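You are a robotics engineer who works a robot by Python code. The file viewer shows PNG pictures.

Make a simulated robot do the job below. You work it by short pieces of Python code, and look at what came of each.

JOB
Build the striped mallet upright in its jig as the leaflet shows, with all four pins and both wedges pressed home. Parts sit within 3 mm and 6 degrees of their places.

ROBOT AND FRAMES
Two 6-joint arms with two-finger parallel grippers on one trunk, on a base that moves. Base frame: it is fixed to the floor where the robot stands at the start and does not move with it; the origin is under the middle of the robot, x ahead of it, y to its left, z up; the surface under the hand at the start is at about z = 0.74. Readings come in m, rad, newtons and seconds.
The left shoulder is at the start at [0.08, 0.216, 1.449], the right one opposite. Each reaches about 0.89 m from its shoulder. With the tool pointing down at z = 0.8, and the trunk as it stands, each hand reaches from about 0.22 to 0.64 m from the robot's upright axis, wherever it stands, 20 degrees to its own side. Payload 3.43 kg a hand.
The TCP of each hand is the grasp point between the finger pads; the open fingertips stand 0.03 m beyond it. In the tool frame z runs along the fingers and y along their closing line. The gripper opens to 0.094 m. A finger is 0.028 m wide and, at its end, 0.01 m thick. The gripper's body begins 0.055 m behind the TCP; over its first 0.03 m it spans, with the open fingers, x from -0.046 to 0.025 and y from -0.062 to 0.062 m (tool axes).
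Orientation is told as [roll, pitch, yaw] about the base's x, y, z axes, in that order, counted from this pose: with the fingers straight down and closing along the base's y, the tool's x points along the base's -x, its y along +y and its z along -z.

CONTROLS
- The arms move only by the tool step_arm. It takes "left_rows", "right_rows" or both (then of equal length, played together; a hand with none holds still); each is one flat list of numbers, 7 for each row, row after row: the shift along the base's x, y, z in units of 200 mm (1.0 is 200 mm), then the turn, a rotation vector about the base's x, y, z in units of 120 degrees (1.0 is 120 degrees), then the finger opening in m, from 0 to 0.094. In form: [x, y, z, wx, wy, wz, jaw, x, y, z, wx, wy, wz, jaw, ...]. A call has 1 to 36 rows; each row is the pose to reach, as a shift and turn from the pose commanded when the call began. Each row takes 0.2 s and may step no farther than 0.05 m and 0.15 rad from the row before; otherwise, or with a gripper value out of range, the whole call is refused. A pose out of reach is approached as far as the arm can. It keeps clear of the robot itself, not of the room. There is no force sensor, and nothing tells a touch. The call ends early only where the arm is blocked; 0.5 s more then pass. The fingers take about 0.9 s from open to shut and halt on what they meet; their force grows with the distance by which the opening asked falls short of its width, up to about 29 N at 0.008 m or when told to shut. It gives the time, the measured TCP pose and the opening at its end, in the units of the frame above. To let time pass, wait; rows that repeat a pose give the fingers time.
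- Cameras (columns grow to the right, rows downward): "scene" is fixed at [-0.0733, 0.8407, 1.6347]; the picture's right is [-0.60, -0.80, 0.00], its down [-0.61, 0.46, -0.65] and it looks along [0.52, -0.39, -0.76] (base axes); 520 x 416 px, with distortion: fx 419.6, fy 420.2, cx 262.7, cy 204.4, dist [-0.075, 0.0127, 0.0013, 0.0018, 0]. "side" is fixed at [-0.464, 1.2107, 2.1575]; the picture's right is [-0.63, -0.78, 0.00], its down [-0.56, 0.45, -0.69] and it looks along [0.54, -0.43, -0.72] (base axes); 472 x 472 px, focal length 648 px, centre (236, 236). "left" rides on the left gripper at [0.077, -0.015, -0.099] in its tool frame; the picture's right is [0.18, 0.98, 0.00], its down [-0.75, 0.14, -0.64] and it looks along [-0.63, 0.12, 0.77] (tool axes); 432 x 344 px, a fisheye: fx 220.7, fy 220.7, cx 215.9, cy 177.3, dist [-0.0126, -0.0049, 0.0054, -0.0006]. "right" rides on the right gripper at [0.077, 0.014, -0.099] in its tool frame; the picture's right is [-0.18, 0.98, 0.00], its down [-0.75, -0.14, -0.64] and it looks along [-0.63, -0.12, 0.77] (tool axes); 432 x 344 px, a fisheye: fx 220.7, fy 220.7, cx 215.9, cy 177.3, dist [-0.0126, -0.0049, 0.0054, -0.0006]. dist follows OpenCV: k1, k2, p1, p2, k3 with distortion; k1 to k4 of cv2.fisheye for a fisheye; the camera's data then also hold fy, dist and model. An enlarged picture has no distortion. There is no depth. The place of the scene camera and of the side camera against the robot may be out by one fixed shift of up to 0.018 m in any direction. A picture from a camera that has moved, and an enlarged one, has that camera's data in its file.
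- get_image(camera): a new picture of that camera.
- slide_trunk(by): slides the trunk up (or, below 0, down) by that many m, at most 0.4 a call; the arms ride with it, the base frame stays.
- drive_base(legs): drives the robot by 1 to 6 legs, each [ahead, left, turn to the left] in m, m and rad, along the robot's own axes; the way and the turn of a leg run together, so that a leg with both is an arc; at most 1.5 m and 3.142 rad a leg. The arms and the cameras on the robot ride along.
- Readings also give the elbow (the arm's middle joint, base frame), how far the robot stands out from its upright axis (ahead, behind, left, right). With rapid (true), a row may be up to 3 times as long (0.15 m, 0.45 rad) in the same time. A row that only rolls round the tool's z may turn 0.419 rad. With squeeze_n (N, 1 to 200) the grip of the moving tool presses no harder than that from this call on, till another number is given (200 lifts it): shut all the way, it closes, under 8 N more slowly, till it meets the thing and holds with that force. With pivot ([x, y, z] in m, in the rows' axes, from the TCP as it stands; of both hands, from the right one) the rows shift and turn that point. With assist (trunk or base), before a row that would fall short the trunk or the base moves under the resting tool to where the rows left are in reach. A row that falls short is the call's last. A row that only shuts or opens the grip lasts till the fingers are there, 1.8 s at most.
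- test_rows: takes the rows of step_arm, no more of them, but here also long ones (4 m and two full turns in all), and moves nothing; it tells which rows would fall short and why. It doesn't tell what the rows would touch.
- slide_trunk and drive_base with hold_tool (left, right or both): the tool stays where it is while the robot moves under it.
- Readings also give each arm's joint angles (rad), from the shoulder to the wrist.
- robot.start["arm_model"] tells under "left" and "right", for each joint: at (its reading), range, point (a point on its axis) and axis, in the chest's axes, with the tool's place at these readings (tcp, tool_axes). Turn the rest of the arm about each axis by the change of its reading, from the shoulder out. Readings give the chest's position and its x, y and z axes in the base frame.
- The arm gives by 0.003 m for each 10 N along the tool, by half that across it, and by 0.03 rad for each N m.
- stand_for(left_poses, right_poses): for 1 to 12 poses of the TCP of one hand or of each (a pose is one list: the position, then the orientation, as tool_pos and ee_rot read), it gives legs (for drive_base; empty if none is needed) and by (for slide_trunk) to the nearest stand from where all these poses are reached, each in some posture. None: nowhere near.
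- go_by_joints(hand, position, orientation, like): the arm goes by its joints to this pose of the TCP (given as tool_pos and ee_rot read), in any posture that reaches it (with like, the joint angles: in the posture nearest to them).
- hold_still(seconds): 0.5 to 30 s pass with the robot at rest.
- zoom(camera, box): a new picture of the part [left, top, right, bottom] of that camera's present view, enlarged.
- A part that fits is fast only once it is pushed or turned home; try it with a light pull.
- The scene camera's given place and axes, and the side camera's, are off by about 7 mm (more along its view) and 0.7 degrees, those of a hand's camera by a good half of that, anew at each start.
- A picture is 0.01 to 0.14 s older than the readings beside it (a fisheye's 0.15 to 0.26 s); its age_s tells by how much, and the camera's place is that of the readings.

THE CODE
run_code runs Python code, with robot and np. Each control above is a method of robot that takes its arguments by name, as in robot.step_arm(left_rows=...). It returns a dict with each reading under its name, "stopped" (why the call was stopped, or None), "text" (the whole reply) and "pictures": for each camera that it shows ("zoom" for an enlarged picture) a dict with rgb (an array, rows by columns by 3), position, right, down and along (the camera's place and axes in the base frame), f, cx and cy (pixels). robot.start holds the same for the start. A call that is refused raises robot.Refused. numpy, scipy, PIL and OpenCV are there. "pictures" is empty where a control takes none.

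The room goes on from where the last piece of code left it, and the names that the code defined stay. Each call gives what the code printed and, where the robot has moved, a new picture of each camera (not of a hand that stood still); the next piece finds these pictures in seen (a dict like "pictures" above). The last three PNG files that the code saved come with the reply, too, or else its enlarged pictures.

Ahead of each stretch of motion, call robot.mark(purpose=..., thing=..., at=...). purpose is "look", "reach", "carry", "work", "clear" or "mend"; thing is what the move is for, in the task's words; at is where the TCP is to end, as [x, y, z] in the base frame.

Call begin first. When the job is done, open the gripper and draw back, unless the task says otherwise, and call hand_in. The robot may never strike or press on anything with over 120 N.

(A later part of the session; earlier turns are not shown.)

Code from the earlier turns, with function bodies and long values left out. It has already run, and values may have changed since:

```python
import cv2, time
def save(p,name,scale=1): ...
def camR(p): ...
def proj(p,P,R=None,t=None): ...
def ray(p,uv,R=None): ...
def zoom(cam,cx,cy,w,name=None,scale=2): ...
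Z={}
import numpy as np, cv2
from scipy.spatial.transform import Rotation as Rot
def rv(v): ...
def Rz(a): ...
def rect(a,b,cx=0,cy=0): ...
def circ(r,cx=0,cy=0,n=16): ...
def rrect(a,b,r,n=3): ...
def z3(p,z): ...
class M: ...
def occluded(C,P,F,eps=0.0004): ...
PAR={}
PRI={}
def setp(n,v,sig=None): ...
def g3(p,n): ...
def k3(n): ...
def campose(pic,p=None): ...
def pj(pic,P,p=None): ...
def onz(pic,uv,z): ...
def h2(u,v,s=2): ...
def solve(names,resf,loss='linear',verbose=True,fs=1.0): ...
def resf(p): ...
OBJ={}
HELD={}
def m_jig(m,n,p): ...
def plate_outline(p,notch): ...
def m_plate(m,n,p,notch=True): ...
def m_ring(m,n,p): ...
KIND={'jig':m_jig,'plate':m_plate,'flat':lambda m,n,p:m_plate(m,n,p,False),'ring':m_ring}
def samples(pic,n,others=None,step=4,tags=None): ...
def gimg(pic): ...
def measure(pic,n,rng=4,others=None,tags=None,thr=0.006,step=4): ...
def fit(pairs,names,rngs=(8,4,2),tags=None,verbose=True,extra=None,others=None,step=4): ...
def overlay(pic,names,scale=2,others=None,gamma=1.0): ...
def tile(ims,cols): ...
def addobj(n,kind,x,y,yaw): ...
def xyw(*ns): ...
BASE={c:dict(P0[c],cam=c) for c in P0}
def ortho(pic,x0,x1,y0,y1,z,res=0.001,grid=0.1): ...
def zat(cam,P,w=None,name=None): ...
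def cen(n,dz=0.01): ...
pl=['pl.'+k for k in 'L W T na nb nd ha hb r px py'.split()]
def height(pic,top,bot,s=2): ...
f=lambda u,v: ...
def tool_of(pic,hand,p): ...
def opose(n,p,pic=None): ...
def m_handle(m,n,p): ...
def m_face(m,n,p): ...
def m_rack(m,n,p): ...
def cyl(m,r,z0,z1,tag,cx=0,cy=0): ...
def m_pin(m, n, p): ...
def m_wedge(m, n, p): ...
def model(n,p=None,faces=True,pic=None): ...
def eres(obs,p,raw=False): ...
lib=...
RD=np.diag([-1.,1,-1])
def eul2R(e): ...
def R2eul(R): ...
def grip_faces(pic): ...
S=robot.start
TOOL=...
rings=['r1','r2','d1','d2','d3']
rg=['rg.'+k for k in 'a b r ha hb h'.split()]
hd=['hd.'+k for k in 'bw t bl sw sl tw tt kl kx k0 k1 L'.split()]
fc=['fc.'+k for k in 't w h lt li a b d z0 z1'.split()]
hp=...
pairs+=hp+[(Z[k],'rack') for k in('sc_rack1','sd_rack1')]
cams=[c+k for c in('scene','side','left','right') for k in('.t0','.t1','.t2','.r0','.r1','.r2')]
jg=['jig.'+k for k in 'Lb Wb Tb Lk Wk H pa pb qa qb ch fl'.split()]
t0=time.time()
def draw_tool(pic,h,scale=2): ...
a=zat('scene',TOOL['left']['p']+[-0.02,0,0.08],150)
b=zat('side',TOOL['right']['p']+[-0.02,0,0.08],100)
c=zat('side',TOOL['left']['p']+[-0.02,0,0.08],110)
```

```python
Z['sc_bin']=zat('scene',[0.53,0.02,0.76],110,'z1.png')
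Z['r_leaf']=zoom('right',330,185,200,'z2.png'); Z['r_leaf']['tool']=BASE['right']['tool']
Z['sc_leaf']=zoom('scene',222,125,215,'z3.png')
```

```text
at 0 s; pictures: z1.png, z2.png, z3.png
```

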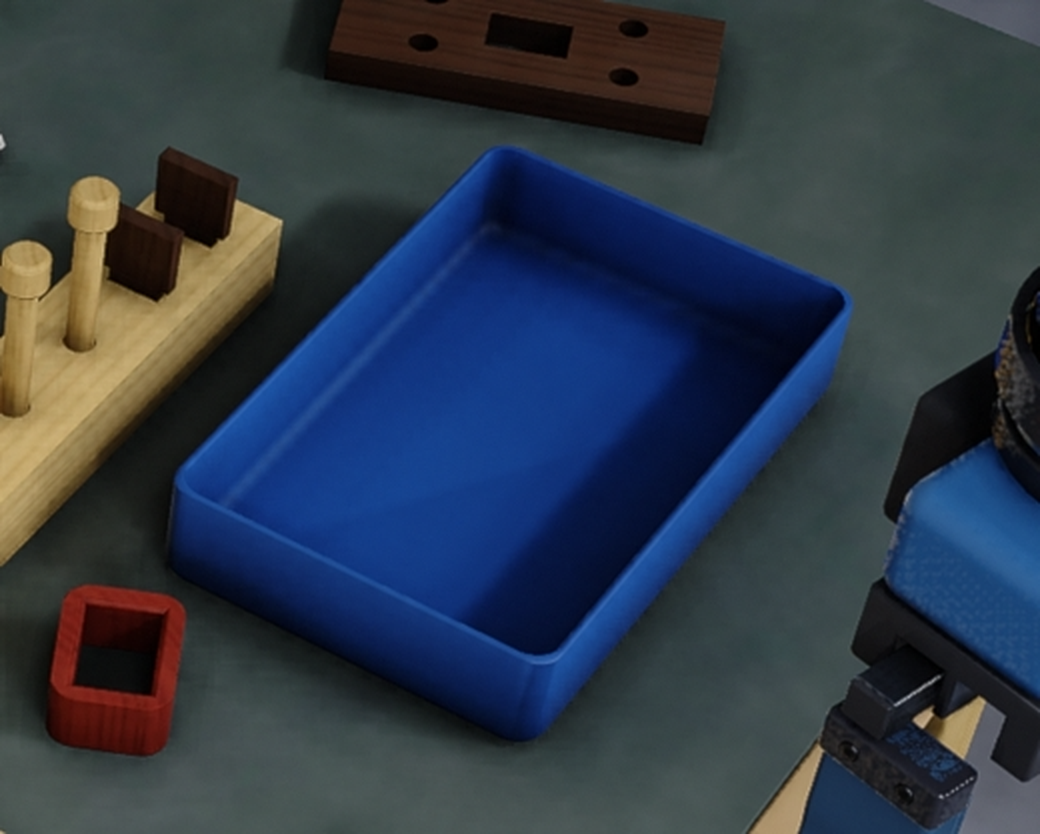

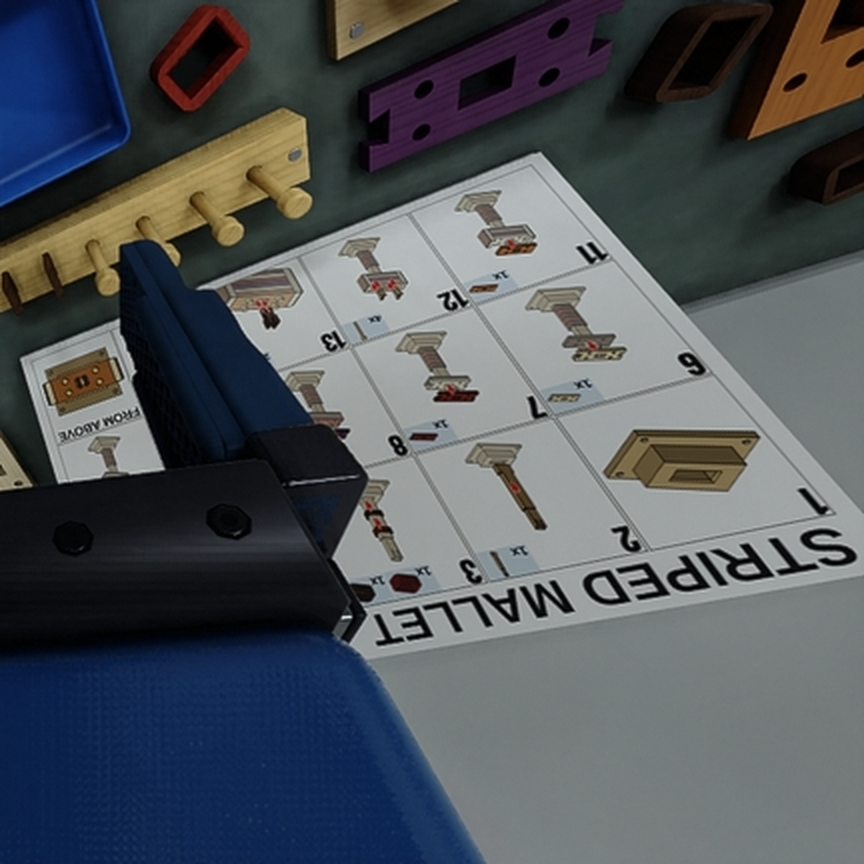

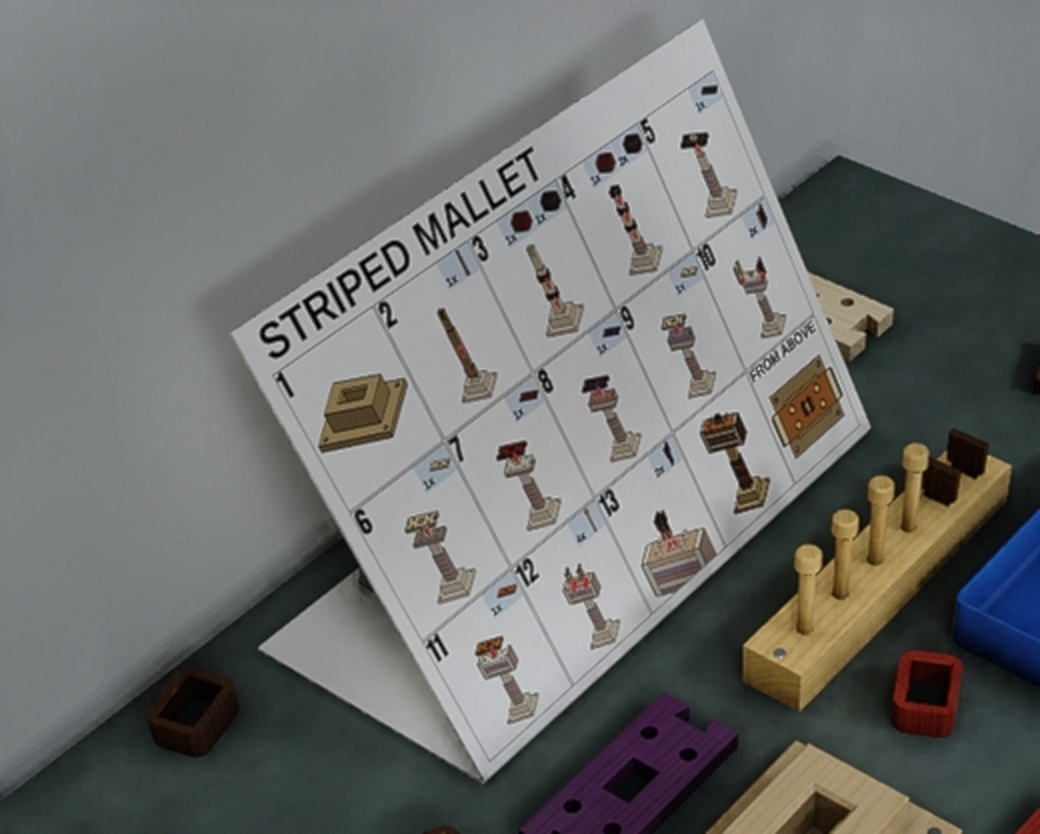

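```python
def tri(*obs):
    A=np.zeros((3,3));b=np.zeros(3);L=[]
    for pic,uv in obs:
        R,t=campose(pic); d=ray(pic,uv,R); Mx=np.eye(3)-np.outer(d,d); A+=Mx;b+=Mx@t;L.append((Mx,t))
    X=np.linalg.solve(A,b); return X,max(np.linalg.norm(Mx@(X-t)) for Mx,t in L)
def UV():
    a=PAR['jig.yaw']; return np.array([np.cos(a),np.sin(a),0]),np.array([np.sin(a),-np.cos(a),0])
def ds(P):
    u,v=UV(); q=np.r_[P[0]-PAR['jig.x'],P[1]-PAR['jig.y'],0]; return np.array([q@v,q@u]+list(P[2:]))
def W(d,s,z=0):
    u,v=UV(); return np.array([PAR['jig.x'],PAR['jig.y'],z])+d*v+s*u
tz=PAR['tz']
X,e=tri((Z['sc_leaf'],h2(272,374)),(Z['r_leaf'],h2(833,514))); print('leaf frame TL',ds(X),e)
bl=onz(Z['sc_leaf'],h2(484,779),tz+0.002); br=onz(Z['sc_leaf'],h2(871,427),tz+0.002); print(ds(bl),ds(br),ds(onz(Z['sc_leaf'],h2(258,648),tz+0.002)))
def on_s(pic,uv,s):
    R,t=campose(pic); d=ray(pic,uv,R); u,v=UV(); return t+d*((W(0,s)-t)@u)/(d@u)
print('top',ds(on_s(Z['sc_leaf'],h2(231,333),ds(bl)[1])),ds(on_s(Z['sc_leaf'],h2(703,19),ds(br)[1])))
print('back edge',ds(onz(Z['sc_leaf'],h2(0,800),tz)),ds(onz(Z['sc_leaf'],h2(838,156),tz)))
print('bin',height(Z['sc_bin'],(543,662),(522,742)))
for uv in [(543,665),(173,482),(500,143),(855,297)]: print(ds(onz(Z['sc_bin'],h2(*uv),tz+0.04)))
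print('front edge',ds(onz(BASE['scene'],(300,305),tz)))
fit([(Z[c+n],n) for n in rings for c in('sc_','sd_')]+[(Z['r_r2'],'r2')],xyw(*rings)+rg,rngs=(5,3,2))
fit([(Z[c+n],n) for n in('f1','f2') for c in('sc_','sd_')]+[(Z['l_crack'],'f2')],xyw('f1','f2')+fc,rngs=(5,3,2))
for n in OBJ: print(n,ds(opose(n,PAR)[1]),round(np.degrees(PAR[n+'.yaw']-PAR['jig.yaw']),1))
AM=robot.start['arm_model']
def fk(h,q):
    a=AM[h]; R=np.eye(3); t=np.zeros(3); pts=[]
    for i in range(7):
        pt=np.array(a['point'][i]); pts.append(R@pt+t)
        ax=np.array(a['axis'][i]); 
        if not ax.any(): continue
        Ri=rv(ax/np.linalg.norm(ax)*(q[i]-a['at'][i])); t=t+R@(pt-Ri@pt); R=R@Ri
    return R@np.array(a['tool_axes']).T, R@np.array(a['tcp'])+t, np.array(pts)
print(fk('left',np.zeros(7))); print(fk('right',np.zeros(7)))
save(zoom('side',330,300,280),'z1.png',2)
```

```text
leaf frame TL [0.3299 0.0505 0.9783] 0.00038848348877411907
[0.198  0.0575 0.7418] [ 0.1968 -0.3635  0.7418] [0.3877 0.0597 0.7418]
top [0.3483 0.0575 1.0017] [ 0.3475 -0.3635  1.0018]
back edge [0.4209 0.2434 0.7398] [ 0.418  -0.6458  0.7398]
bin (array([0.4363, 0.1065, 0.7398]), np.float64(0.036699999999999997), np.float64(0.7920895493029854))
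[-0.1    -0.212   0.7798]
[ 0.0345 -0.2127  0.7798]
[ 0.0343 -0.4271  0.7798]
[-0.1013 -0.4272  0.7798]
front edge [-0.1851  0.1853  0.7398]
r1.x=425.34(0.04) r1.y=463.31(0.03) r1.yaw=276.88(2.45) r2.x=530.50(0.03) r2.y=195.99(0.03) r2.yaw=-836.88(2.15) d1.x=589.65(0.04) d1.y=514.45(0.03) d1.yaw=-71.92(2.40) d2.x=691.33(0.04) d2.y=680.97(0.04) d2.yaw=-1055.34(2.90) d3.x=792.14(0.05) d3.y=568.19(0.04) d3.yaw=-1005.69(3.64) rg.a=51.32(0.05) rg.b=39.16(0.04) rg.r=8.67(0.08) rg.ha=38.51(0.07) rg.hb=25.72(0.05) rg.h=21.40(0.04)
scene/r1 194/195 med 0.34; side/r1 173/173 med 0.35; scene/r2 148/148 med 0.35; side/r2 137/137 med 0.42; scene/d1 173/173 med 0.24; side/d1 158/158 med 0.29; scene/d2 176/177 med 0.42; side/d2 162/163 med 0.26; scene/d3 150/150 med 0.36; side/d3 141/143 med 0.27; right/r2 218/223 med 0.32
f1.x=317.45(0.04) f1.y=389.17(0.04) f1.yaw=-1544.44(1.22) f2.x=367.72(0.03) f2.y=769.20(0.02) f2.yaw=1964.75(0.79) fc.t=16.16(0.03) fc.w=57.60(0.05) fc.h=82.79(0.05) fc.lt=3.88(0.03) fc.li=1.55(0.03) fc.a=22.69(0.23) fc.b=23.17(0.11) fc.d=12.47(0.04) fc.z0=17.26(0.16) fc.z1=66.50(0.10)
scene/f1 318/319 med 0.47; side/f1 290/291 med 0.36; scene/f2 322/325 med 0.22; side/f2 309/317 med 0.30; left/f2 214/214 med 0.60
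jig [0.     0.     0.7398] 0.0
red [-0.1154 -0.0674  0.7398] -1.8
purple [0.1193 0.0129 0.7398] -0.0
cream1 [-0.0056  0.2221  0.7398] -103.4
crack [-0.0751  0.3675  0.7398] -91.3
orange [0.1761 0.2115 0.7398] -89.0
handle [0.3838 0.408  0.7513] 102.1
f2 [0.0198 0.4396 0.7398] 6.5
f1 [-0.1338  0.0884  0.7398] -194.6
dark [ 0.0694 -0.5209  0.7398] -69.1
cream2 [ 0.3235 -0.4492  0.7398] -90.0
r1 [-0.0096  0.1297  0.7398] -90.2
r2 [ 0.0175 -0.1563  0.7398] -154.0
d1 [0.1625 0.1334 0.7398] -110.2
d2 [0.3063 0.2652 0.7398] -166.5
d3 [0.3719 0.1289 0.7398] -163.7
rack [ 0.1    -0.2296  0.7398] 0.0
(array([[-1.    ,  0.0001,  0.0003],
       [ 0.0001,  1.    , -0.    ],
       [-0.0003, -0.    , -1.    ]]), array([ 0.08  ,  0.2155, -0.8847]), array([[ 0.0798,  0.2155,  0.1021],
       [ 0.0798,  0.2155,  0.0002],
       [ 0.0798,  0.2156, -0.1086],
       [ 0.1169,  0.2155, -0.3622],
       [ 0.0799,  0.2156, -0.4638],
       [ 0.0799,  0.2156, -0.6797],
       [ 0.0799,  0.2156, -0.7497]]))
(array([[-1.    ,  0.    ,  0.0002],
       [ 0.    ,  1.    ,  0.0001],
       [-0.0002,  0.0001, -1.    ]]), array([ 0.0798, -0.2156, -0.8847]), array([[ 0.0798, -0.2157,  0.1021],
       [ 0.0798, -0.2157,  0.0002],
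       [ 0.0797, -0.2157, -0.1085],
       [ 0.1169, -0.2157, -0.3622],
       [ 0.0799, -0.2157, -0.4638],
       [ 0.0798, -0.2157, -0.6797],
       [ 0.0798, -0.2157, -0.7497]]))
at 0 s; pictures: z1.png
```

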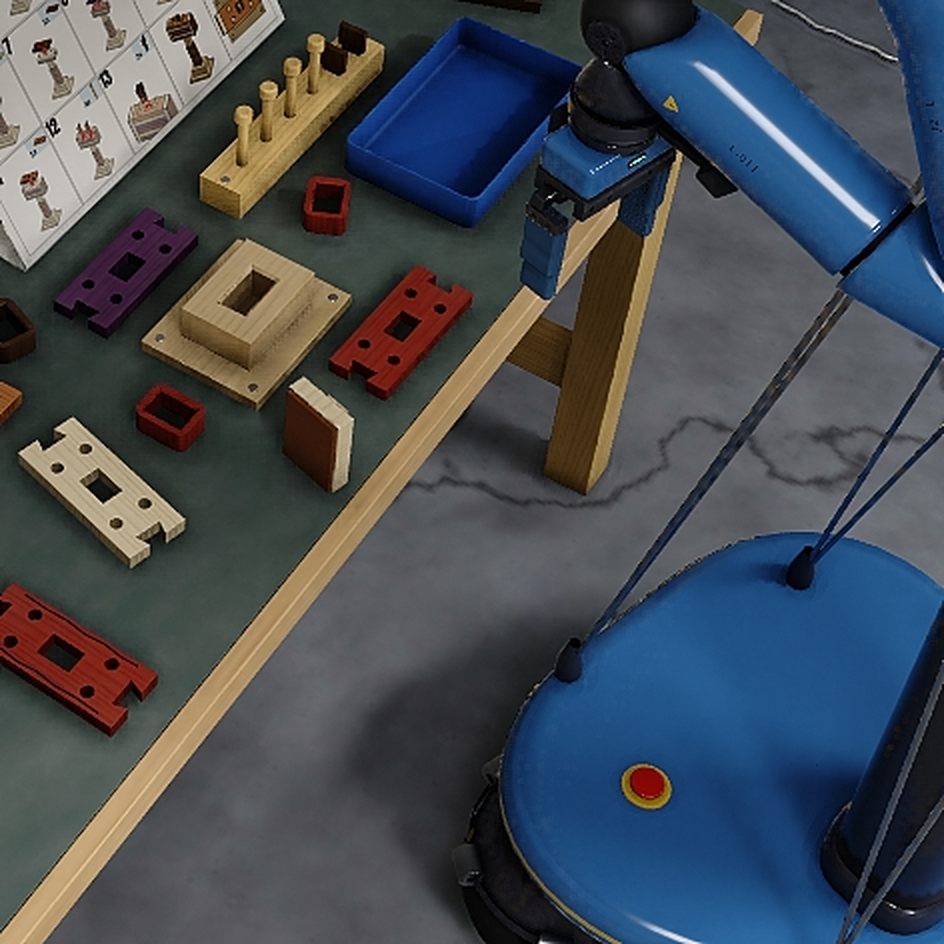

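```python
lib=r'''
LO=np.array([r[0] for r in AM['left']['range']]);HI=np.array([r[1] for r in AM['left']['range']])
def Ry(a): c,s=np.cos(a),np.sin(a); return np.array([[c,0,s],[0,1,0],[-s,0,c]])
def wrap(a): return (a+np.pi)%(2*np.pi)-np.pi
def ik(h,R,p,base):
    # base = x,y,heading,chest z ; returns list of q
    B=Rz(base[2]); Rc=B.T@R; pc=B.T@(np.array(p)-[base[0],base[1],base[3]])
    sg=1 if h=='left' else -1
    w=pc-0.205*Rc[:,2]-[0.0798,sg*0.2156,0]
    l1=np.hypot(.037,.3622);l2=np.hypot(.037,.3175);a1=np.arctan2(.037,.3622);a2=np.arctan2(.037,.3175)
    D=np.linalg.norm(w); c=(D*D-l1*l1-l2*l2)/(2*l1*l2)
    if abs(c)>1: return []
    e=np.arccos(c); out=[]
    for f in(1,-1):
        az=np.arctan2(f*w[1],f*w[0]); r=f*np.hypot(w[0],w[1])
        q2=np.arctan2(r,-w[2])-np.arctan2(l2*np.sin(e),l1+l2*np.cos(e))-a1; q4=e+a1+a2
        Wm=(Rz(az)@Ry(-(q2+q4))).T@Rc@RD
        b=np.arccos(np.clip(Wm[2,2],-1,1)); a=np.arctan2(Wm[1,2],Wm[0,2]); g=np.arctan2(Wm[2,1],-Wm[2,0])
        for A,Bb,G in((a,b,g),(a+np.pi,-b,g+np.pi)):
            out.append(np.array([sg*az,q2,0,q4,sg*wrap(A),-Bb,sg*wrap(G)]))
    return out
def margin(q): 
    m=np.minimum(q-LO,HI-q); m[2]=9; m[3]=min(m[3],(q[3]-0.30)); return m.min()
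def bestik(h,R,p,base):
    s=ik(h,R,p,base)
    return max(s,key=margin) if s else None
def toolR(yaw,tilt=0,roll=0):
    # yaw: heading of the hand in table terms (0 = facing the wall), tilt: fingers lean forward, roll about the fingers
    return Rz(PAR['jig.yaw']-np.pi/2+np.radians(yaw))@Ry(-np.radians(tilt))@RD@Rz(np.radians(roll))
def stand(d,s,hd=0,z=1.449):
    P=W(d,s); return np.array([P[0],P[1],PAR['jig.yaw']-np.pi/2+np.radians(hd),z])
'''
open('lib5.py','w').write(lib); exec(lib)
for h in('left','right'):
    q=np.array([0.3,0.2,0,1.2,0.7,-1.0,0.9]); R,p,_=fk(h,q); print(np.array(ik(h,R,p,[0,0,0,0])))
zz=zoom('side',330,300,280)
print('leg',ds(onz(zz,h2(586,493),0)),ds(onz(zz,h2(545,472),0)),ds(onz(zz,h2(606,472),0)))
for uv in [(570,660),(802,570)]:
    print([onz(zz,h2(*uv),z) for z in(0.25,0.3,0.35)])
print(tri((zz,h2(647,785)),(BASE['left'],(196,6))))
print(tri((zz,h2(570,645)),(BASE['left'],(177,40))))
print('left leg',ds(onz(BASE['left'],(356,66),0)),ds(onz(BASE['left'],(335,70),0)))
lz=zoom('left',170,50,100,'z1.png'); lz2=zoom('left',360,100,100,'z2.png')
print(ds([0,0]))
```

```text
[[ 0.2998  0.2003  0.      1.1998  0.7    -0.9998  0.9   ]
 [ 0.2998  0.2003  0.      1.1998 -2.4416  0.9998 -2.2416]
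 [-2.8418 -1.3165  0.      1.1998 -1.0159 -0.6915 -0.9212]
 [-2.8418 -1.3165  0.      1.1998  2.1257  0.6915  2.2204]]
[[ 0.3     0.2005  0.      1.1992  0.7002 -0.9997  0.8997]
 [ 0.3     0.2005  0.      1.1992 -2.4413  0.9997 -2.2419]
 [-2.8416 -1.3161  0.      1.1992 -1.0164 -0.6914 -0.9206]
 [-2.8416 -1.3161  0.      1.1992  2.1252  0.6914  2.221 ]]
leg [-0.1481 -0.5758  0.    ] [-0.0911 -0.5755  0.    ] [-0.1531 -0.6196  0.    ]
[array([0.2379, 0.0838, 0.25  ]), array([0.2194, 0.1128, 0.3   ]), array([0.201 , 0.1419, 0.35  ])]
[array([ 0.163 , -0.1904,  0.25  ]), array([ 0.1465, -0.1542,  0.3   ]), array([ 0.13  , -0.1179,  0.35  ])]
(array([0.0833, 0.144 , 0.2756]), np.float64(0.0009444372089553254))
(array([0.2208, 0.1086, 0.3188]), np.float64(0.004647790282678276))
left leg [-0.1563  0.7388  0.    ] [-0.1178  0.6003  0.    ]
[-0.5466 -0.1977]
at 0 s; pictures: z1.png, z2.png
```

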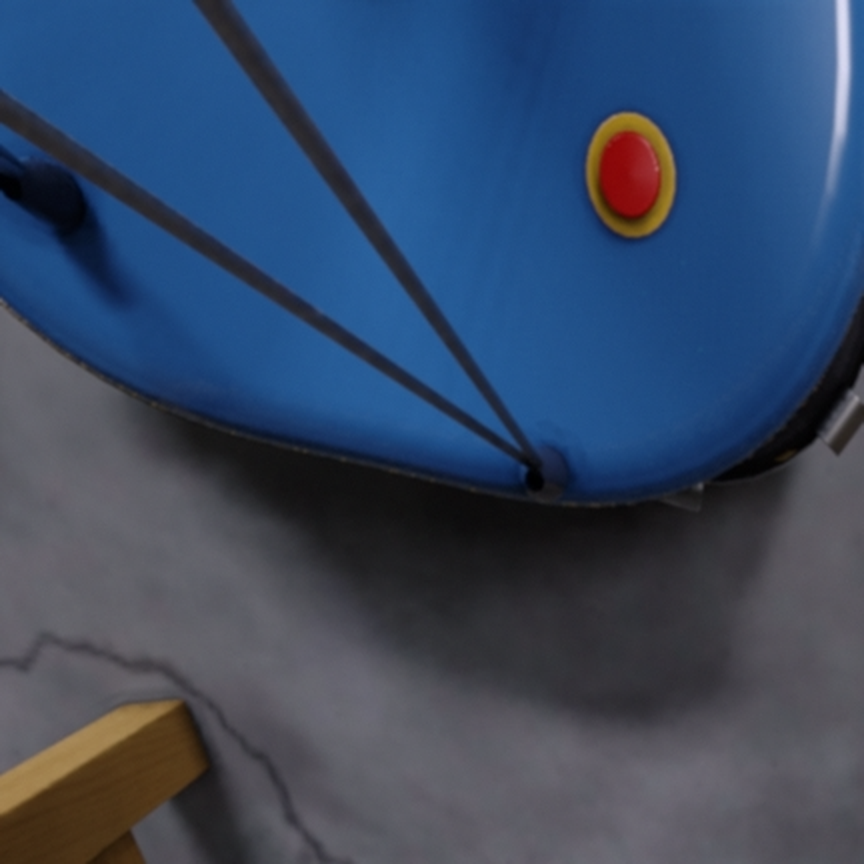

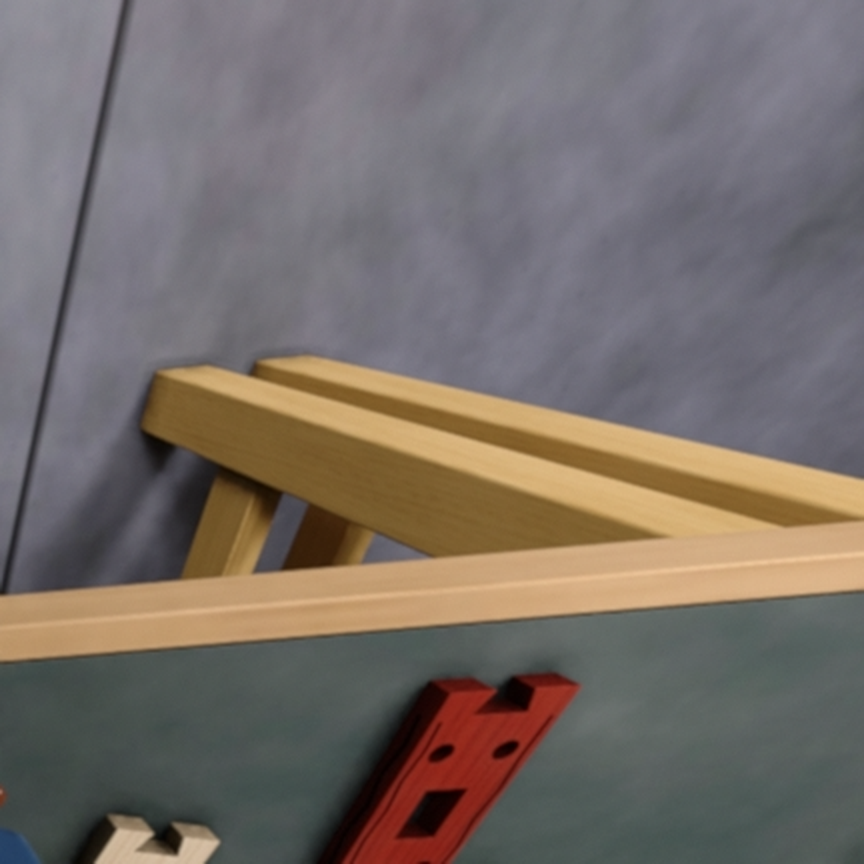

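```python
def in_tool(pic,h,uv,ax,val):
    R,t=campose(pic); d=ray(pic,uv,R); Rt,pt=tool_of(pic,h,PAR); o=Rt.T@(t-pt); d=Rt.T@d
    return o+d*(val-o[ax])/d[ax]
for uv in [(298,362),(322,285),(378,250)]: print('bump scene',in_tool(a,'left',h2(*uv),0,-0.046))
for uv in [(272,390),(285,325)]: print('bump side',in_tool(c,'left',h2(*uv),0,-0.046))
for uv in [(288,382),(295,345)]: print('bump r',in_tool(b,'right',h2(*uv),0,-0.046))
for uv in [(765,505),(835,485),(718,445),(838,468)]: print('cam',in_tool(a,'left',h2(*uv),1,-0.003))
for uv in [(580,550),(660,545),(678,515),(665,447),(565,460),(615,505)]: print('cam r',in_tool(b,'right',h2(*uv),1,0.026),in_tool(b,'right',h2(*uv),1,0.002))
for uv in [(398,552),(275,460),(290,412),(420,500)]: print('body',in_tool(a,'left',h2(*uv),1,0.05))
for uv in [(283,730),(215,682),(225,625),(300,680),(330,585),(253,528)]: print('finger',in_tool(a,'left',h2(*uv),1,0.057))
zz=zoom('left',150,330,100); zz=zoom('right',380,25,50)
e=zat('scene',TOOL['left']['p']+[0.03,0,0.08],86); save((255*(e['rgb']/255.)**0.5).astype(np.uint8),'z1.png',2)
```

```text
bump scene [-0.046   0.0081 -0.0576]
bump scene [-0.046   0.0087 -0.0893]
bump scene [-0.046  -0.0161 -0.0898]
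bump side [-0.046   0.01   -0.0686]
bump side [-0.046   0.0095 -0.0935]
bump r [-0.046   0.0105 -0.0804]
bump r [-0.046   0.0093 -0.0927]
cam [ 0.093  -0.003  -0.1055]
cam [ 0.1063 -0.003  -0.1244]
cam [ 0.0747 -0.003  -0.1134]
cam [ 0.1049 -0.003  -0.1296]
cam r [ 0.0844  0.026  -0.1009] [ 0.0651  0.002  -0.0793]
cam r [ 0.1117  0.026  -0.1179] [ 0.093   0.002  -0.0967]
cam r [ 0.1161  0.026  -0.1302] [ 0.0974  0.002  -0.1092]
cam r [ 0.1077  0.026  -0.1477] [ 0.0888  0.002  -0.1272]
cam r [ 0.0741  0.026  -0.1252] [ 0.0545  0.002  -0.1042]
cam r [ 0.094   0.026  -0.1212] [ 0.0749  0.002  -0.1001]
body [ 0.0264  0.05   -0.0634]
body [-0.0194  0.05   -0.0629]
body [-0.0196  0.05   -0.0824]
body [ 0.0269  0.05   -0.0852]
finger [0.016  0.057  0.0225]
finger [-0.0111  0.057   0.0256]
finger [-0.014   0.057   0.0009]
finger [ 0.0155  0.057  -0.0011]
finger [ 0.014   0.057  -0.0428]
finger [-0.0153  0.057  -0.0418]
at 0 s; pictures: z1.png
```

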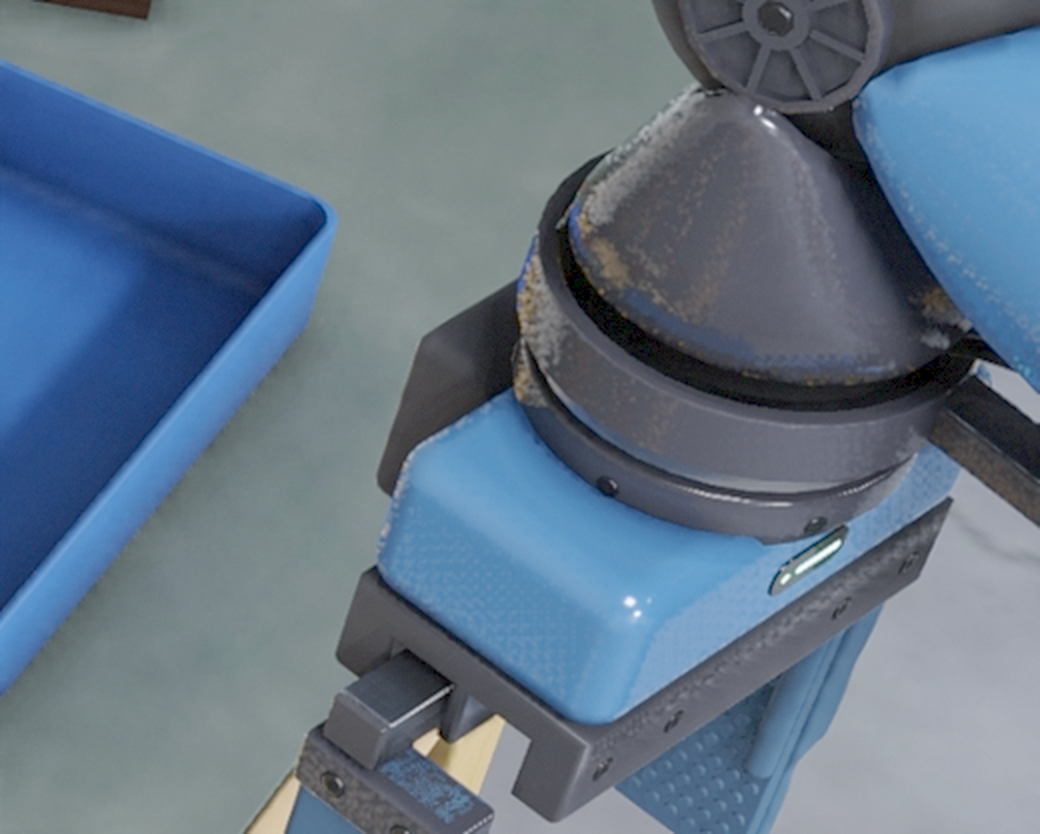

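```python
def fromK(R,K): return np.array(K)-0.03*R[:,2]-0.014*R[:,0]
def kp(d,s,z,hd,tilt,roll=0):
    R=toolR(hd,tilt,roll); return R,fromK(R,W(d,s,z))
def tp(d,s,z,hd,tilt,roll=0): return toolR(hd,tilt,roll),W(d,s,z)
A={'hpick':('left',tp(0.237,0.3765,0.77,12.1,20,180)),'hins':('left',tp(0,0,0.90,0,70)),'hins2':('left',tp(0,0,0.96,0,70)),
 'd1':('left',kp(0.1625,0.133,0.743,-20.2,48)),'d1b':('left',kp(0.1625,0.133,0.743,-110.2,45)),'r1':('left',kp(-0.01,0.13,0.743,-90,45)),'d2':('left',kp(0.306,0.265,0.743,13.5,45)),'d3':('left',kp(0.372,0.129,0.743,-73.7,48)),
 'top0':('left',kp(0,0,1.07,0,45)),'bot0':('left',kp(0,0,0.79,0,45)),'top90':('left',kp(0,0,1.07,-90,48)),'bot90':('left',kp(0,0,0.79,-90,48)),
 'r2':('right',kp(0.0175,-0.156,0.743,26,42)),'rtop':('right',kp(0,0,1.07,0,42)),'rbot':('right',kp(0,0,0.85,0,42))}
def zrange(h,P,st,m=0.12):
    ok=[]
    for z in np.arange(0.95,1.511,0.02):
        q=bestik(h,P[0],P[1],np.r_[st[:3],z])
        if q is not None and margin(q)>m: ok.append(z)
    return '%.2f-%.2f%s'%(min(ok),max(ok),'' if len(ok)>=round((max(ok)-min(ok))/0.02)+1 else '*') if ok else '  ---    '
def table(A,sts):
    print(' '*8+' '.join('%5.2f,%5.2f,%3d|'%s for s in sts))
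    for n,(h,P) in A.items(): print('%-8s'%n+' '.join('%-16s'%zrange(h,P,stand(*s)) for s in sts))
table(A,[(-0.45,0,0),(-0.45,0.1,-20),(-0.47,0.05,-30),(-0.47,0.15,-30),(-0.47,0.25,-40),(-0.5,0.1,-40),(-0.5,0.2,-25)])
B={}
for t in(0,25):
    B.update({'dark%d'%t:('right',kp(0.069,-0.521,0.742,20.9,t)),'cr2_%d'%t:('right',kp(0.3235,-0.449,0.742,0,t)),'red%d'%t:('right',kp(-0.115,-0.067,0.742,88.2,t)),'purR%d'%t:('right',kp(0.119,0.013,0.742,90,t)),
     'Rtop%d'%t:('right',kp(0,0,1.07,90,t)),'Rbot%d'%t:('right',kp(0,0,0.968,90,t)),
     'cr1_%d'%t:('left',kp(-0.006,0.222,0.742,-13.4,t)),'org%d'%t:('left',kp(0.176,0.2115,0.742,1,t)),'purL%d'%t:('left',kp(0.119,0.013,0.742,-90,t)),'Ltop%d'%t:('left',kp(0,0,1.07,-90,t)),'Lbot%d'%t:('left',kp(0,0,0.968,-90,t))})
table(B,[(-0.45,0,0),(-0.45,0.1,-20),(-0.47,0.25,-40),(-0.5,-0.1,0),(-0.5,-0.1,20),(-0.47,-0.2,20),(-0.55,-0.2,-16),(-0.55,0,0)])
```

```text
-0.45, 0.00,  0| -0.45, 0.10,-20| -0.47, 0.05,-30| -0.47, 0.15,-30| -0.47, 0.25,-40| -0.50, 0.10,-40| -0.50, 0.20,-25|
hpick     ---              ---              ---              ---            1.43-1.47          ---            1.41-1.41       
hins    1.11-1.51        1.05-1.51        1.19-1.51        0.95-1.51        0.95-1.51        1.17-1.51        0.95-1.51       
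hins2   1.17-1.51        1.11-1.51        1.25-1.51        0.99-1.51        0.95-1.51        1.23-1.51        0.95-1.51       
d1      0.95-1.47        0.97-1.51        0.99-1.51        0.97-1.51        0.97-1.49        0.99-1.51        0.95-1.47       
d1b     1.21-1.25        1.25-1.35        1.29-1.35        1.23-1.35        1.19-1.37        1.27-1.35        1.17-1.29       
r1      1.25-1.49        1.19-1.51        1.29-1.51        1.17-1.51        1.11-1.51        1.27-1.51        1.13-1.51       
d2      0.95-1.35        0.95-1.41        0.95-1.43        0.95-1.41        0.95-1.43        0.95-1.41        0.95-1.37       
d3        ---            0.95-1.17        0.95-1.17        0.95-1.19        0.95-1.21        0.95-1.15        0.95-1.03       
top0    1.37-1.51        1.39-1.51        1.45-1.51        1.41-1.51        1.41-1.51        1.41-1.51        1.37-1.51       
bot0    1.09-1.51        1.11-1.51        1.17-1.51        1.13-1.51        1.13-1.51        1.13-1.51        1.09-1.51       
top90   1.45-1.51        1.39-1.51        1.47-1.51        1.39-1.51        1.35-1.51        1.45-1.51        1.33-1.51       
bot90   1.17-1.51        1.11-1.51        1.19-1.51        1.11-1.51        1.07-1.51        1.17-1.51        1.05-1.51       
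r2      1.11-1.51        1.03-1.51        1.01-1.47        1.01-1.45        0.97-1.37        0.95-1.41        1.01-1.43       
rtop    1.39-1.51        1.35-1.51        1.31-1.51        1.33-1.51        1.31-1.51        1.27-1.51        1.33-1.51       
rbot    1.17-1.51        1.13-1.51        1.09-1.51        1.11-1.51        1.09-1.51        1.05-1.51        1.11-1.51       
        -0.45, 0.00,  0| -0.45, 0.10,-20| -0.47, 0.25,-40| -0.50,-0.10,  0| -0.50,-0.10, 20| -0.47,-0.20, 20| -0.55,-0.20,-16| -0.55, 0.00,  0|
dark0   1.21-1.37        1.05-1.15          ---            1.21-1.37        1.23-1.43        1.27-1.49        1.11-1.25        1.11-1.23       
cr2_0     ---              ---              ---              ---              ---            1.03-1.11          ---              ---           
red0    1.29-1.51        1.29-1.51        1.27-1.49        1.27-1.51        1.29-1.51        1.29-1.51        1.19-1.35        1.27-1.51       
purR0   1.21-1.37        1.17-1.31        1.01-1.11        1.09-1.21        1.19-1.35        1.15-1.29          ---            1.09-1.21       
Rtop0     ---              ---              ---              ---              ---              ---              ---              ---           
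Rbot0   1.49-1.51        1.47-1.51        1.43-1.51        1.43-1.51        1.49-1.51        1.45-1.51          ---            1.45-1.51       
cr1_0   1.29-1.51        1.29-1.51        1.29-1.51        1.27-1.49        1.23-1.41        1.23-1.41        1.25-1.45        1.25-1.45       
org0    1.19-1.35        1.23-1.43        1.25-1.45        1.13-1.25          ---              ---            1.07-1.19        1.03-1.13       
purL0   1.21-1.39        1.23-1.43        1.21-1.39        1.19-1.37        1.11-1.21        1.17-1.31        1.21-1.39        1.11-1.23       
Ltop0     ---              ---              ---              ---              ---              ---              ---              ---           
Lbot0   1.49-1.51        1.49-1.51        1.49-1.51        1.49-1.51        1.45-1.51        1.47-1.51        1.49-1.51        1.45-1.51       
dark25  1.15-1.43        1.03-1.25          ---            1.13-1.45        1.17-1.47        1.17-1.51        1.05-1.37        1.05-1.33       
cr2_25  0.95-1.15          ---              ---            0.95-1.07        0.95-1.25        0.97-1.33          ---              ---           
red25   1.23-1.51        1.27-1.51        1.29-1.45        1.19-1.51        1.19-1.51        1.17-1.51        1.11-1.41        1.23-1.51       
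purR25  1.15-1.41        1.13-1.33        0.97-1.03        1.05-1.29        1.13-1.39        1.09-1.37          ---            1.07-1.25       
Rtop25    ---              ---              ---            1.47-1.51        1.51-1.51        1.47-1.51        1.25-1.51        1.49-1.51       
Rbot25  1.43-1.51        1.45-1.51        1.43-1.51        1.37-1.51        1.41-1.51        1.37-1.51        1.15-1.43        1.39-1.51       
cr1_25  1.15-1.51        1.19-1.51        1.19-1.51        1.15-1.51        1.11-1.49        1.13-1.47        1.15-1.49        1.13-1.51       
org25   1.09-1.45        1.11-1.51        1.13-1.51        1.03-1.39        0.95-1.29        0.95-1.29        1.01-1.35        0.99-1.33       
purL25  1.17-1.41        1.17-1.45        1.13-1.45        1.17-1.37        1.09-1.23        1.15-1.29        1.21-1.35        1.07-1.27       
Ltop25    ---            1.51-1.51        1.49-1.51          ---              ---              ---              ---            1.49-1.51       
Lbot25  1.43-1.51        1.41-1.51        1.37-1.51        1.45-1.51        1.41-1.51        1.47-1.51        1.51-1.51        1.39-1.51
at 0 s; pictures: none, as the robot has not moved
```

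```python
ZS=np.arange(0.99,1.501,0.03)
def feas(h,P,st,m=0.10):
    o=[]
    for z in ZS:
        s=ik(h,P[0],P[1],np.r_[st[:3],z]); o.append(bool(s) and margin(s[0])>m)
    return np.array(o)
import itertools
res=[]
t0=time.time()
for d,s,hd in itertools.product([-0.44,-0.48,-0.52,-0.56],np.arange(-0.3,0.21,0.05),[-20,-10,0,10,20,30,40]):
    st=stand(d,s,hd); t=40
    k=dict(Rtop=feas('right',kp(0,0,1.065,90,t),st),Rbot=feas('right',kp(0,0,0.968,90,t),st),Ltop=feas('left',kp(0,0,1.065,-90,t),st),
      dark=feas('right',kp(0.069,-0.521,0.742,20.9,t),st),cr2=feas('right',kp(0.3235,-0.449,0.742,0,t),st),red=feas('right',kp(-0.115,-0.067,0.742,88.2,t),st),
      pur=feas('right',kp(0.119,0.013,0.742,90,t),st),cr1=feas('left',kp(-0.006,0.222,0.742,-13.4,t),st),org=feas('left',kp(0.176,0.2115,0.742,1,t),st),
      f2=feas('left',kp(0.02,0.44,0.81,6.5,t),st),ftop=feas('left',kp(0,-0.08,1.095,0,t),st),pin=feas('right',kp(-0.015,-0.037,1.135,20,45),st))
    res.append((sum(v.any() for v in k.values()),min(v.sum() for v in k.values()),(d,round(s,2),hd),{n:int(v.sum()) for n,v in k.items()}))
res.sort(key=lambda r:(-r[0],-r[1]))
for r in res[:16]: print(r)
print(time.time()-t0)
```

```text
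(np.int64(12), np.int64(4), (-0.56, np.float64(-0.15), 30), {'Rtop': 4, 'Rbot': 7, 'Ltop': 4, 'dark': 13, 'cr2': 10, 'red': 13, 'pur': 12, 'cr1': 14, 'org': 5, 'f2': 12, 'ftop': 9, 'pin': 4})
(np.int64(12), np.int64(3), (-0.52, np.float64(-0.2), 40), {'Rtop': 4, 'Rbot': 7, 'Ltop': 3, 'dark': 14, 'cr2': 13, 'red': 13, 'pur': 13, 'cr1': 13, 'org': 4, 'f2': 10, 'ftop': 8, 'pin': 3})
(np.int64(12), np.int64(3), (-0.52, np.float64(-0.0), 0), {'Rtop': 3, 'Rbot': 6, 'Ltop': 3, 'dark': 13, 'cr2': 3, 'red': 11, 'pur': 9, 'cr1': 16, 'org': 15, 'f2': 15, 'ftop': 5, 'pin': 5})
(np.int64(12), np.int64(3), (-0.56, np.float64(-0.2), 30), {'Rtop': 5, 'Rbot': 8, 'Ltop': 3, 'dark': 15, 'cr2': 11, 'red': 14, 'pur': 12, 'cr1': 14, 'org': 4, 'f2': 10, 'ftop': 8, 'pin': 5})
(np.int64(12), np.int64(3), (-0.56, np.float64(-0.1), 20), {'Rtop': 4, 'Rbot': 7, 'Ltop': 3, 'dark': 13, 'cr2': 8, 'red': 13, 'pur': 11, 'cr1': 16, 'org': 9, 'f2': 15, 'ftop': 8, 'pin': 4})
(np.int64(12), np.int64(3), (-0.56, np.float64(-0.1), 30), {'Rtop': 3, 'Rbot': 6, 'Ltop': 5, 'dark': 13, 'cr2': 9, 'red': 12, 'pur': 10, 'cr1': 15, 'org': 6, 'f2': 14, 'ftop': 9, 'pin': 3})
(np.int64(12), np.int64(3), (-0.56, np.float64(-0.05), 10), {'Rtop': 3, 'Rbot': 7, 'Ltop': 3, 'dark': 13, 'cr2': 4, 'red': 12, 'pur': 10, 'cr1': 16, 'org': 12, 'f2': 16, 'ftop': 7, 'pin': 5})
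(np.int64(12), np.int64(2), (-0.48, np.float64(-0.2), 40), {'Rtop': 4, 'Rbot': 7, 'Ltop': 2, 'dark': 13, 'cr2': 15, 'red': 12, 'pur': 13, 'cr1': 15, 'org': 8, 'f2': 12, 'ftop': 7, 'pin': 2})
(np.int64(12), np.int64(2), (-0.48, np.float64(-0.05), 10), {'Rtop': 3, 'Rbot': 6, 'Ltop': 2, 'dark': 13, 'cr2': 10, 'red': 12, 'pur': 11, 'cr1': 16, 'org': 15, 'f2': 15, 'ftop': 5, 'pin': 2})
(np.int64(12), np.int64(2), (-0.48, np.float64(-0.0), -10), {'Rtop': 3, 'Rbot': 6, 'Ltop': 2, 'dark': 13, 'cr2': 4, 'red': 12, 'pur': 10, 'cr1': 13, 'org': 17, 'f2': 14, 'ftop': 4, 'pin': 5})
(np.int64(12), np.int64(2), (-0.48, np.float64(-0.0), 0), {'Rtop': 2, 'Rbot': 5, 'Ltop': 2, 'dark': 12, 'cr2': 7, 'red': 11, 'pur': 10, 'cr1': 15, 'org': 16, 'f2': 14, 'ftop': 4, 'pin': 3})
(np.int64(12), np.int64(2), (-0.52, np.float64(-0.2), 30), {'Rtop': 5, 'Rbot': 8, 'Ltop': 2, 'dark': 15, 'cr2': 13, 'red': 14, 'pur': 13, 'cr1': 15, 'org': 8, 'f2': 12, 'ftop': 7, 'pin': 4})
(np.int64(12), np.int64(2), (-0.52, np.float64(-0.15), 30), {'Rtop': 4, 'Rbot': 7, 'Ltop': 2, 'dark': 14, 'cr2': 12, 'red': 14, 'pur': 12, 'cr1': 15, 'org': 9, 'f2': 14, 'ftop': 7, 'pin': 3})
(np.int64(12), np.int64(2), (-0.52, np.float64(-0.1), 20), {'Rtop': 3, 'Rbot': 7, 'Ltop': 2, 'dark': 13, 'cr2': 10, 'red': 13, 'pur': 11, 'cr1': 16, 'org': 11, 'f2': 16, 'ftop': 6, 'pin': 3})
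(np.int64(12), np.int64(2), (-0.52, np.float64(-0.05), 10), {'Rtop': 3, 'Rbot': 6, 'Ltop': 2, 'dark': 13, 'cr2': 8, 'red': 12, 'pur': 10, 'cr1': 16, 'org': 13, 'f2': 16, 'ftop': 6, 'pin': 4})
(np.int64(12), np.int64(2), (-0.52, np.float64(-0.0), 10), {'Rtop': 2, 'Rbot': 5, 'Ltop': 3, 'dark': 13, 'cr2': 6, 'red': 11, 'pur': 10, 'cr1': 17, 'org': 13, 'f2': 16, 'ftop': 6, 'pin': 2})
7.943333625793457
at 0 s; pictures: none, as the robot has not moved
```

```python
lib=r'''
from scipy.spatial.transform import Slerp
def lg(R): return Rot.from_matrix(R).as_rotvec()
def boxpts(c,s,h=0.008):
    g=[np.linspace(-a/2,a/2,max(2,int(np.ceil(a/h))+1)) for a in s]; P=np.stack(np.meshgrid(*g,indexing='ij'),-1).reshape(-1,3)
    return P[(np.abs(np.abs(P)-np.array(s)/2)<1e-9).any(1)]+c
def hand_pts(h,gap):
    P=[];T=[]
    def add(p,t): P.append(p);T.extend([t]*len(p))
    for s in(1,-1):
        add(boxpts([0,s*(gap/2+.005),.015],[.028,.01,.03],.005),'tip'); add(boxpts([0,s*(gap/2+.0075),-.0275],[.03,.015,.055]),'fing')
    add(boxpts([0,0,-.0775],[.05,.104,.045]),'body'); add(boxpts([-.035,0,-.075],[.022,.034,.04]),'bump')
    cy=-0.015 if h=='left' else 0.014
    add(boxpts([0,0,0],[.028,.028,.028])@Ry(-0.68).T+[.086,cy,-.11],'cam'); add(boxpts([.055,cy*.7,-.118],[.05,.016,.014]),'cam')
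    a=np.arange(12)*np.pi/6
    for z,r in[(-.11,.038),(-.13,.038),(-.16,.028),(-.185,.037),(-.205,.043),(-.225,.037)]: add(np.c_[r*np.cos(a),r*np.sin(a),np.full(12,z)],'wrist')
    return np.concatenate(P),np.array(T)
def obox(n):
    R,t=opose(n,PAR); m=M(False); m.cyl=[]; KIND[OBJ[n]](m,n,PAR); A=np.concatenate(m.A); lo,hi=A.min(0),A.max(0)
    return R,t+R@((lo+hi)/2),(hi-lo)/2
def obstacles():
    u,v=UV(); B=np.c_[v,u,[0,0,1]]; tz=PAR['tz']; O={}
    for n in OBJ:
        if n in HELD or n in('jig','handle'): continue
        O[n]=obox(n)
    if 'handle' not in HELD:
        R,t=opose('handle',PAR)
        for k,(z0,z1,a,b) in enumerate([(0,.04,.048,.023),(.04,.2155,.036,.023),(.2155,.3,.030,.0195)]): O['handle%d'%k]=(R,t+R@[0,0,(z0+z1)/2],np.array([a,b,z1-z0])/2)
    O['jigb']=(B,W(0,0,tz+.0055),np.array([.06,.075,.0055])); O['jigk']=(B,W(0,0,tz+.023),np.array([.035,.05,.023]))
    O['table']=(B,W(.1075,0.5,tz-.03),np.array([.3125,1.15,.03])); O['wall']=(B,W(.52,0,1),np.array([.1,2,1]))
    O['bin']=(B,W(-.033,-.32,tz+.019),np.array([.072,.112,.019]))
    O['leaflet']=(B@Ry(np.radians(30)),W(.274,-.153,.871),np.array([.002,.211,.151])); O['leaffoot']=(B,W(.293,-.153,tz+.001),np.array([.095,.211,.001]))
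    if 'p1' not in OBJ: O['pins']=(B,W(.1,-.23,.8),np.array([.014,.105,.04]))
    return O
def bdist(P,b):
    q=np.abs((P-b[1])@b[0])-b[2]; return np.linalg.norm(np.maximum(q,0),axis=1)+np.minimum(q.max(1),0)
def arm_pts(h,q,base):
    _,_,J=fk(h,q); J=J@Rz(base[2]).T+[base[0],base[1],base[3]]
    return np.r_[np.linspace(J[1],J[3],8),np.linspace(J[3],J[5],10)]
def check(h,path,base=None,q0=None,skip=(),show=0.02,held=None):
    base=BS if base is None else base; q=np.array(Q[h] if q0 is None else q0); O=obstacles(); best={}; mm=9; dq=0; bad=[]
    held=[n for n in HELD if HELD[n]['hand']==h] if held is None else held
    HP=[]
    for n in held:
        if isinstance(n,str):
            Rt,pt=tool_of({'tool':TOOL},h,PAR); R,c,e=obox(n); HP.append((boxpts([0,0,0],2*e)@R.T+c-pt)@Rt)
        else: HP.append(n)
    for i,(R,p,g) in enumerate(path):
        s=ik(h,R,p,base)
        if not s: bad.append(i); continue
        qn=min(s,key=lambda x:np.abs(x-q).sum()); dq=max(dq,np.abs(qn-q).max()); q=qn
        if margin(q)<mm: mm=margin(q); mq=(i,np.round(q,2))
        P,T=hand_pts(h,g)
        for x in HP: P=np.r_[P,x]; T=np.r_[T,['held']*len(x)]
        P=P@R.T+p; A=arm_pts(h,q,base)
        for n,b in O.items():
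            if n in skip: continue
            d=np.r_[bdist(P,b),bdist(A,b)-0.055]
            for t in('held','hand'):
                k=(np.r_[T,['arm']*len(A)]=='held')==(t=='held')
                if not k.any(): continue
                j=np.where(k)[0][d[k].argmin()]
                if d[j]<best.get((n,t),(9,))[0]: best[(n,t)]=(d[j],T[j] if j<len(T) else 'arm',i)
    print(h,'rows',len(path),'unreach',bad,'margin %.2f'%mm,mq if mm<0.15 else '','dq %.2f'%dq,'| '+', '.join('%s:%s %.0f@%d'%(n[0],t,d*1000,i) for n,(d,t,i) in sorted(best.items(),key=lambda x:x[1][0]) if d<show))
    return q
def mkpath(start,wps,v=0.042,w=0.135,blend=0.04,acc=0.012,vend=None):
    # start, wps: (R,p,jaw); corners are rounded, the speed eases in and out
    pts=[start]+list(wps); L=v/w; D=[];RS=[];G=[];ends=[]
    for a,b in zip(pts[:-1],pts[1:]):
        r=lg(b[0]@a[0].T); ang=np.linalg.norm(r)
        roll=ang>1e-6 and abs(r@a[0][:,2])/ang>0.9999 and np.linalg.norm(b[1]-a[1])<1e-6
        l=max(np.linalg.norm(b[1]-a[1]),ang*L,1e-4); n=max(1,int(np.ceil(l/0.001)))
        for t in np.arange(n)/n: D.append(a[1]+(b[1]-a[1])*t); RS.append(rv(r*t)@a[0]); G.append(a[2]+(b[2]-a[2])*t)
    D.append(pts[-1][1]);RS.append(pts[-1][0]);G.append(pts[-1][2])
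    D=np.array(D);G=np.array(G);q=Rot.from_matrix(np.array(RS)).as_quat()
    for i in range(1,len(q)):
        if q[i]@q[i-1]<0: q[i]*=-1
    X=np.c_[D,q]; n=len(X); k=int(blend/0.002); cs=np.r_[np.zeros((1,7)),np.cumsum(X,0)]; i=np.arange(n); kk=np.minimum(k,np.minimum(i,n-1-i))
    X=(cs[i+kk+1]-cs[i-kk])/(2*kk+1)[:,None]; Rr=Rot.from_quat(X[:,3:])
    sl=np.maximum(np.linalg.norm(np.diff(X[:,:3],axis=0),axis=1),(Rr[1:]*Rr[:-1].inv()).magnitude()*L)+1e-7; s=np.r_[0,np.cumsum(sl)]
    sm=(s[1:]+s[:-1])/2; vv=np.minimum(v,np.sqrt(2*acc*np.minimum(sm,s[-1]-sm))+0.002)
    if vend: vv=np.minimum(vv,vend[1]+np.sqrt(2*acc*np.maximum(0,s[-1]-sm-vend[0])))
    t=np.r_[0,np.cumsum(sl/vv)]; N=max(1,int(np.ceil(t[-1]))); ti=np.interp(np.arange(1,N+1)/N*t[-1],t,np.arange(n))
    Xi=np.stack([np.interp(ti,np.arange(n),X[:,c]) for c in range(7)],1); Gi=np.interp(ti,np.arange(n),G)
    return [(Rot.from_quat(x[3:]).as_matrix(),x[:3],float(g)) for x,g in zip(Xi,Gi)]
def rows_of(cur,path):
    o=[]
    for R,p,g in path: o+=list((p-cur[1])/0.2)+list(lg(R@cur[0].T)/np.radians(120))+[min(0.094,max(0,g))]
    return [float(x) for x in o]
'''
open('lib6.py','w').write(lib); exec(lib)
Rh,th=opose('handle',PAR)
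def handle_pick(zg=0.125,tilt=45):
    Rh,th=opose('handle',PAR); hd=np.degrees(PAR['handle.yaw']-PAR['jig.yaw'])-90
    R=toolR(hd,tilt,180); K=th+Rh@[0,0,zg]; K[2]=PAR['tz']+0.003
    return R,K-0.03*R[:,2]+0.014*R[:,0]
A['hpick']=('left',handle_pick()); A['hins']=('left',tp(-0.02,0,0.89,0,45));A['hins2']=('left',tp(-0.02,0,0.95,0,45))
table(A,[(-0.47,0.2,-30),(-0.47,0.25,-30),(-0.47,0.3,-30),(-0.47,0.25,-40),(-0.47,0.3,-40),(-0.46,0.22,-25),(-0.46,0.27,-20),(-0.46,0.32,-20)])
for st in [(-0.47,0.2,-30),(-0.47,0.25,-30),(-0.47,0.3,-30)]:
    for n in('hpick','hins'): print(st,n,ik('left',*A[n][1],stand(*st,1.40))[0])
```

```text
-0.47, 0.20,-30| -0.47, 0.25,-30| -0.47, 0.30,-30| -0.47, 0.25,-40| -0.47, 0.30,-40| -0.46, 0.22,-25| -0.46, 0.27,-20| -0.46, 0.32,-20|
hpick   1.29-1.45        1.11-1.45        0.99-1.45        1.21-1.47        1.07-1.47        1.15-1.45        0.99-1.43        0.95-1.43       
hins    1.19-1.51        1.19-1.51        1.17-1.51        1.21-1.51        1.21-1.51        1.19-1.51        1.15-1.51        1.13-1.47       
hins2   1.25-1.51        1.25-1.51        1.23-1.51        1.27-1.51        1.27-1.51        1.25-1.51        1.21-1.51        1.19-1.51       
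d1      0.97-1.49        0.95-1.47        0.95-1.45        0.97-1.49        0.95-1.47        0.95-1.47        0.95-1.45        0.95-1.41       
d1b     1.21-1.35        1.15-1.35        1.11-1.33        1.19-1.37        1.15-1.37        1.17-1.35        1.11-1.31        1.05-1.29       
r1      1.13-1.51        1.09-1.51        1.07-1.51        1.11-1.51        1.09-1.51        1.11-1.51        1.07-1.49        1.03-1.49       
d2      0.95-1.41        0.95-1.39        0.95-1.37        0.95-1.43        0.95-1.41        0.95-1.39        0.95-1.35        0.95-1.33       
d3      0.95-1.17        0.95-1.17        0.95-1.13        0.95-1.21        0.95-1.21        0.95-1.15        0.95-1.09        0.95-1.01       
top0    1.41-1.51        1.39-1.51        1.37-1.51        1.41-1.51        1.41-1.51        1.39-1.51        1.37-1.51        1.33-1.51       
bot0    1.13-1.51        1.11-1.49        1.09-1.45        1.13-1.51        1.13-1.49        1.11-1.51        1.09-1.45        1.05-1.39       
top90   1.35-1.51        1.33-1.51        1.29-1.51        1.35-1.51        1.31-1.51        1.33-1.51        1.29-1.51        1.25-1.51       
bot90   1.07-1.51        1.05-1.51        1.01-1.49        1.07-1.51        1.03-1.51        1.05-1.51        1.01-1.49        0.97-1.45       
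r2      1.01-1.43        1.01-1.41        1.01-1.39        0.97-1.37        0.97-1.35        1.03-1.45        1.05-1.45        1.05-1.41       
rtop    1.33-1.51        1.33-1.51        1.33-1.51        1.31-1.51        1.31-1.51        1.35-1.51        1.35-1.51        1.35-1.51       
rbot    1.11-1.51        1.11-1.51        1.11-1.51        1.09-1.51        1.09-1.51        1.13-1.51        1.13-1.51        1.13-1.51       
(-0.47, 0.2, -30) hpick [ 0.5287  0.2111  0.      1.0405 -0.3092 -0.4971 -2.7206]
(-0.47, 0.2, -30) hins [-0.6933  0.0363  0.      1.6367 -0.7386 -1.3983  1.2444]
(-0.47, 0.25, -30) hpick [ 0.4048  0.2208  0.      1.027  -0.4643 -0.5381 -2.4974]
(-0.47, 0.25, -30) hins [-0.7349  0.1698  0.      1.4723 -0.7511 -1.4036  1.2965]
(-0.47, 0.3, -30) hpick [ 0.2845  0.252   0.      0.9827 -0.5925 -0.5844 -2.3001]
(-0.47, 0.3, -30) hins [-0.7679  0.3131  0.      1.2739 -0.7635 -1.3863  1.3593]
at 0 s; pictures: none, as the robot has not moved
```

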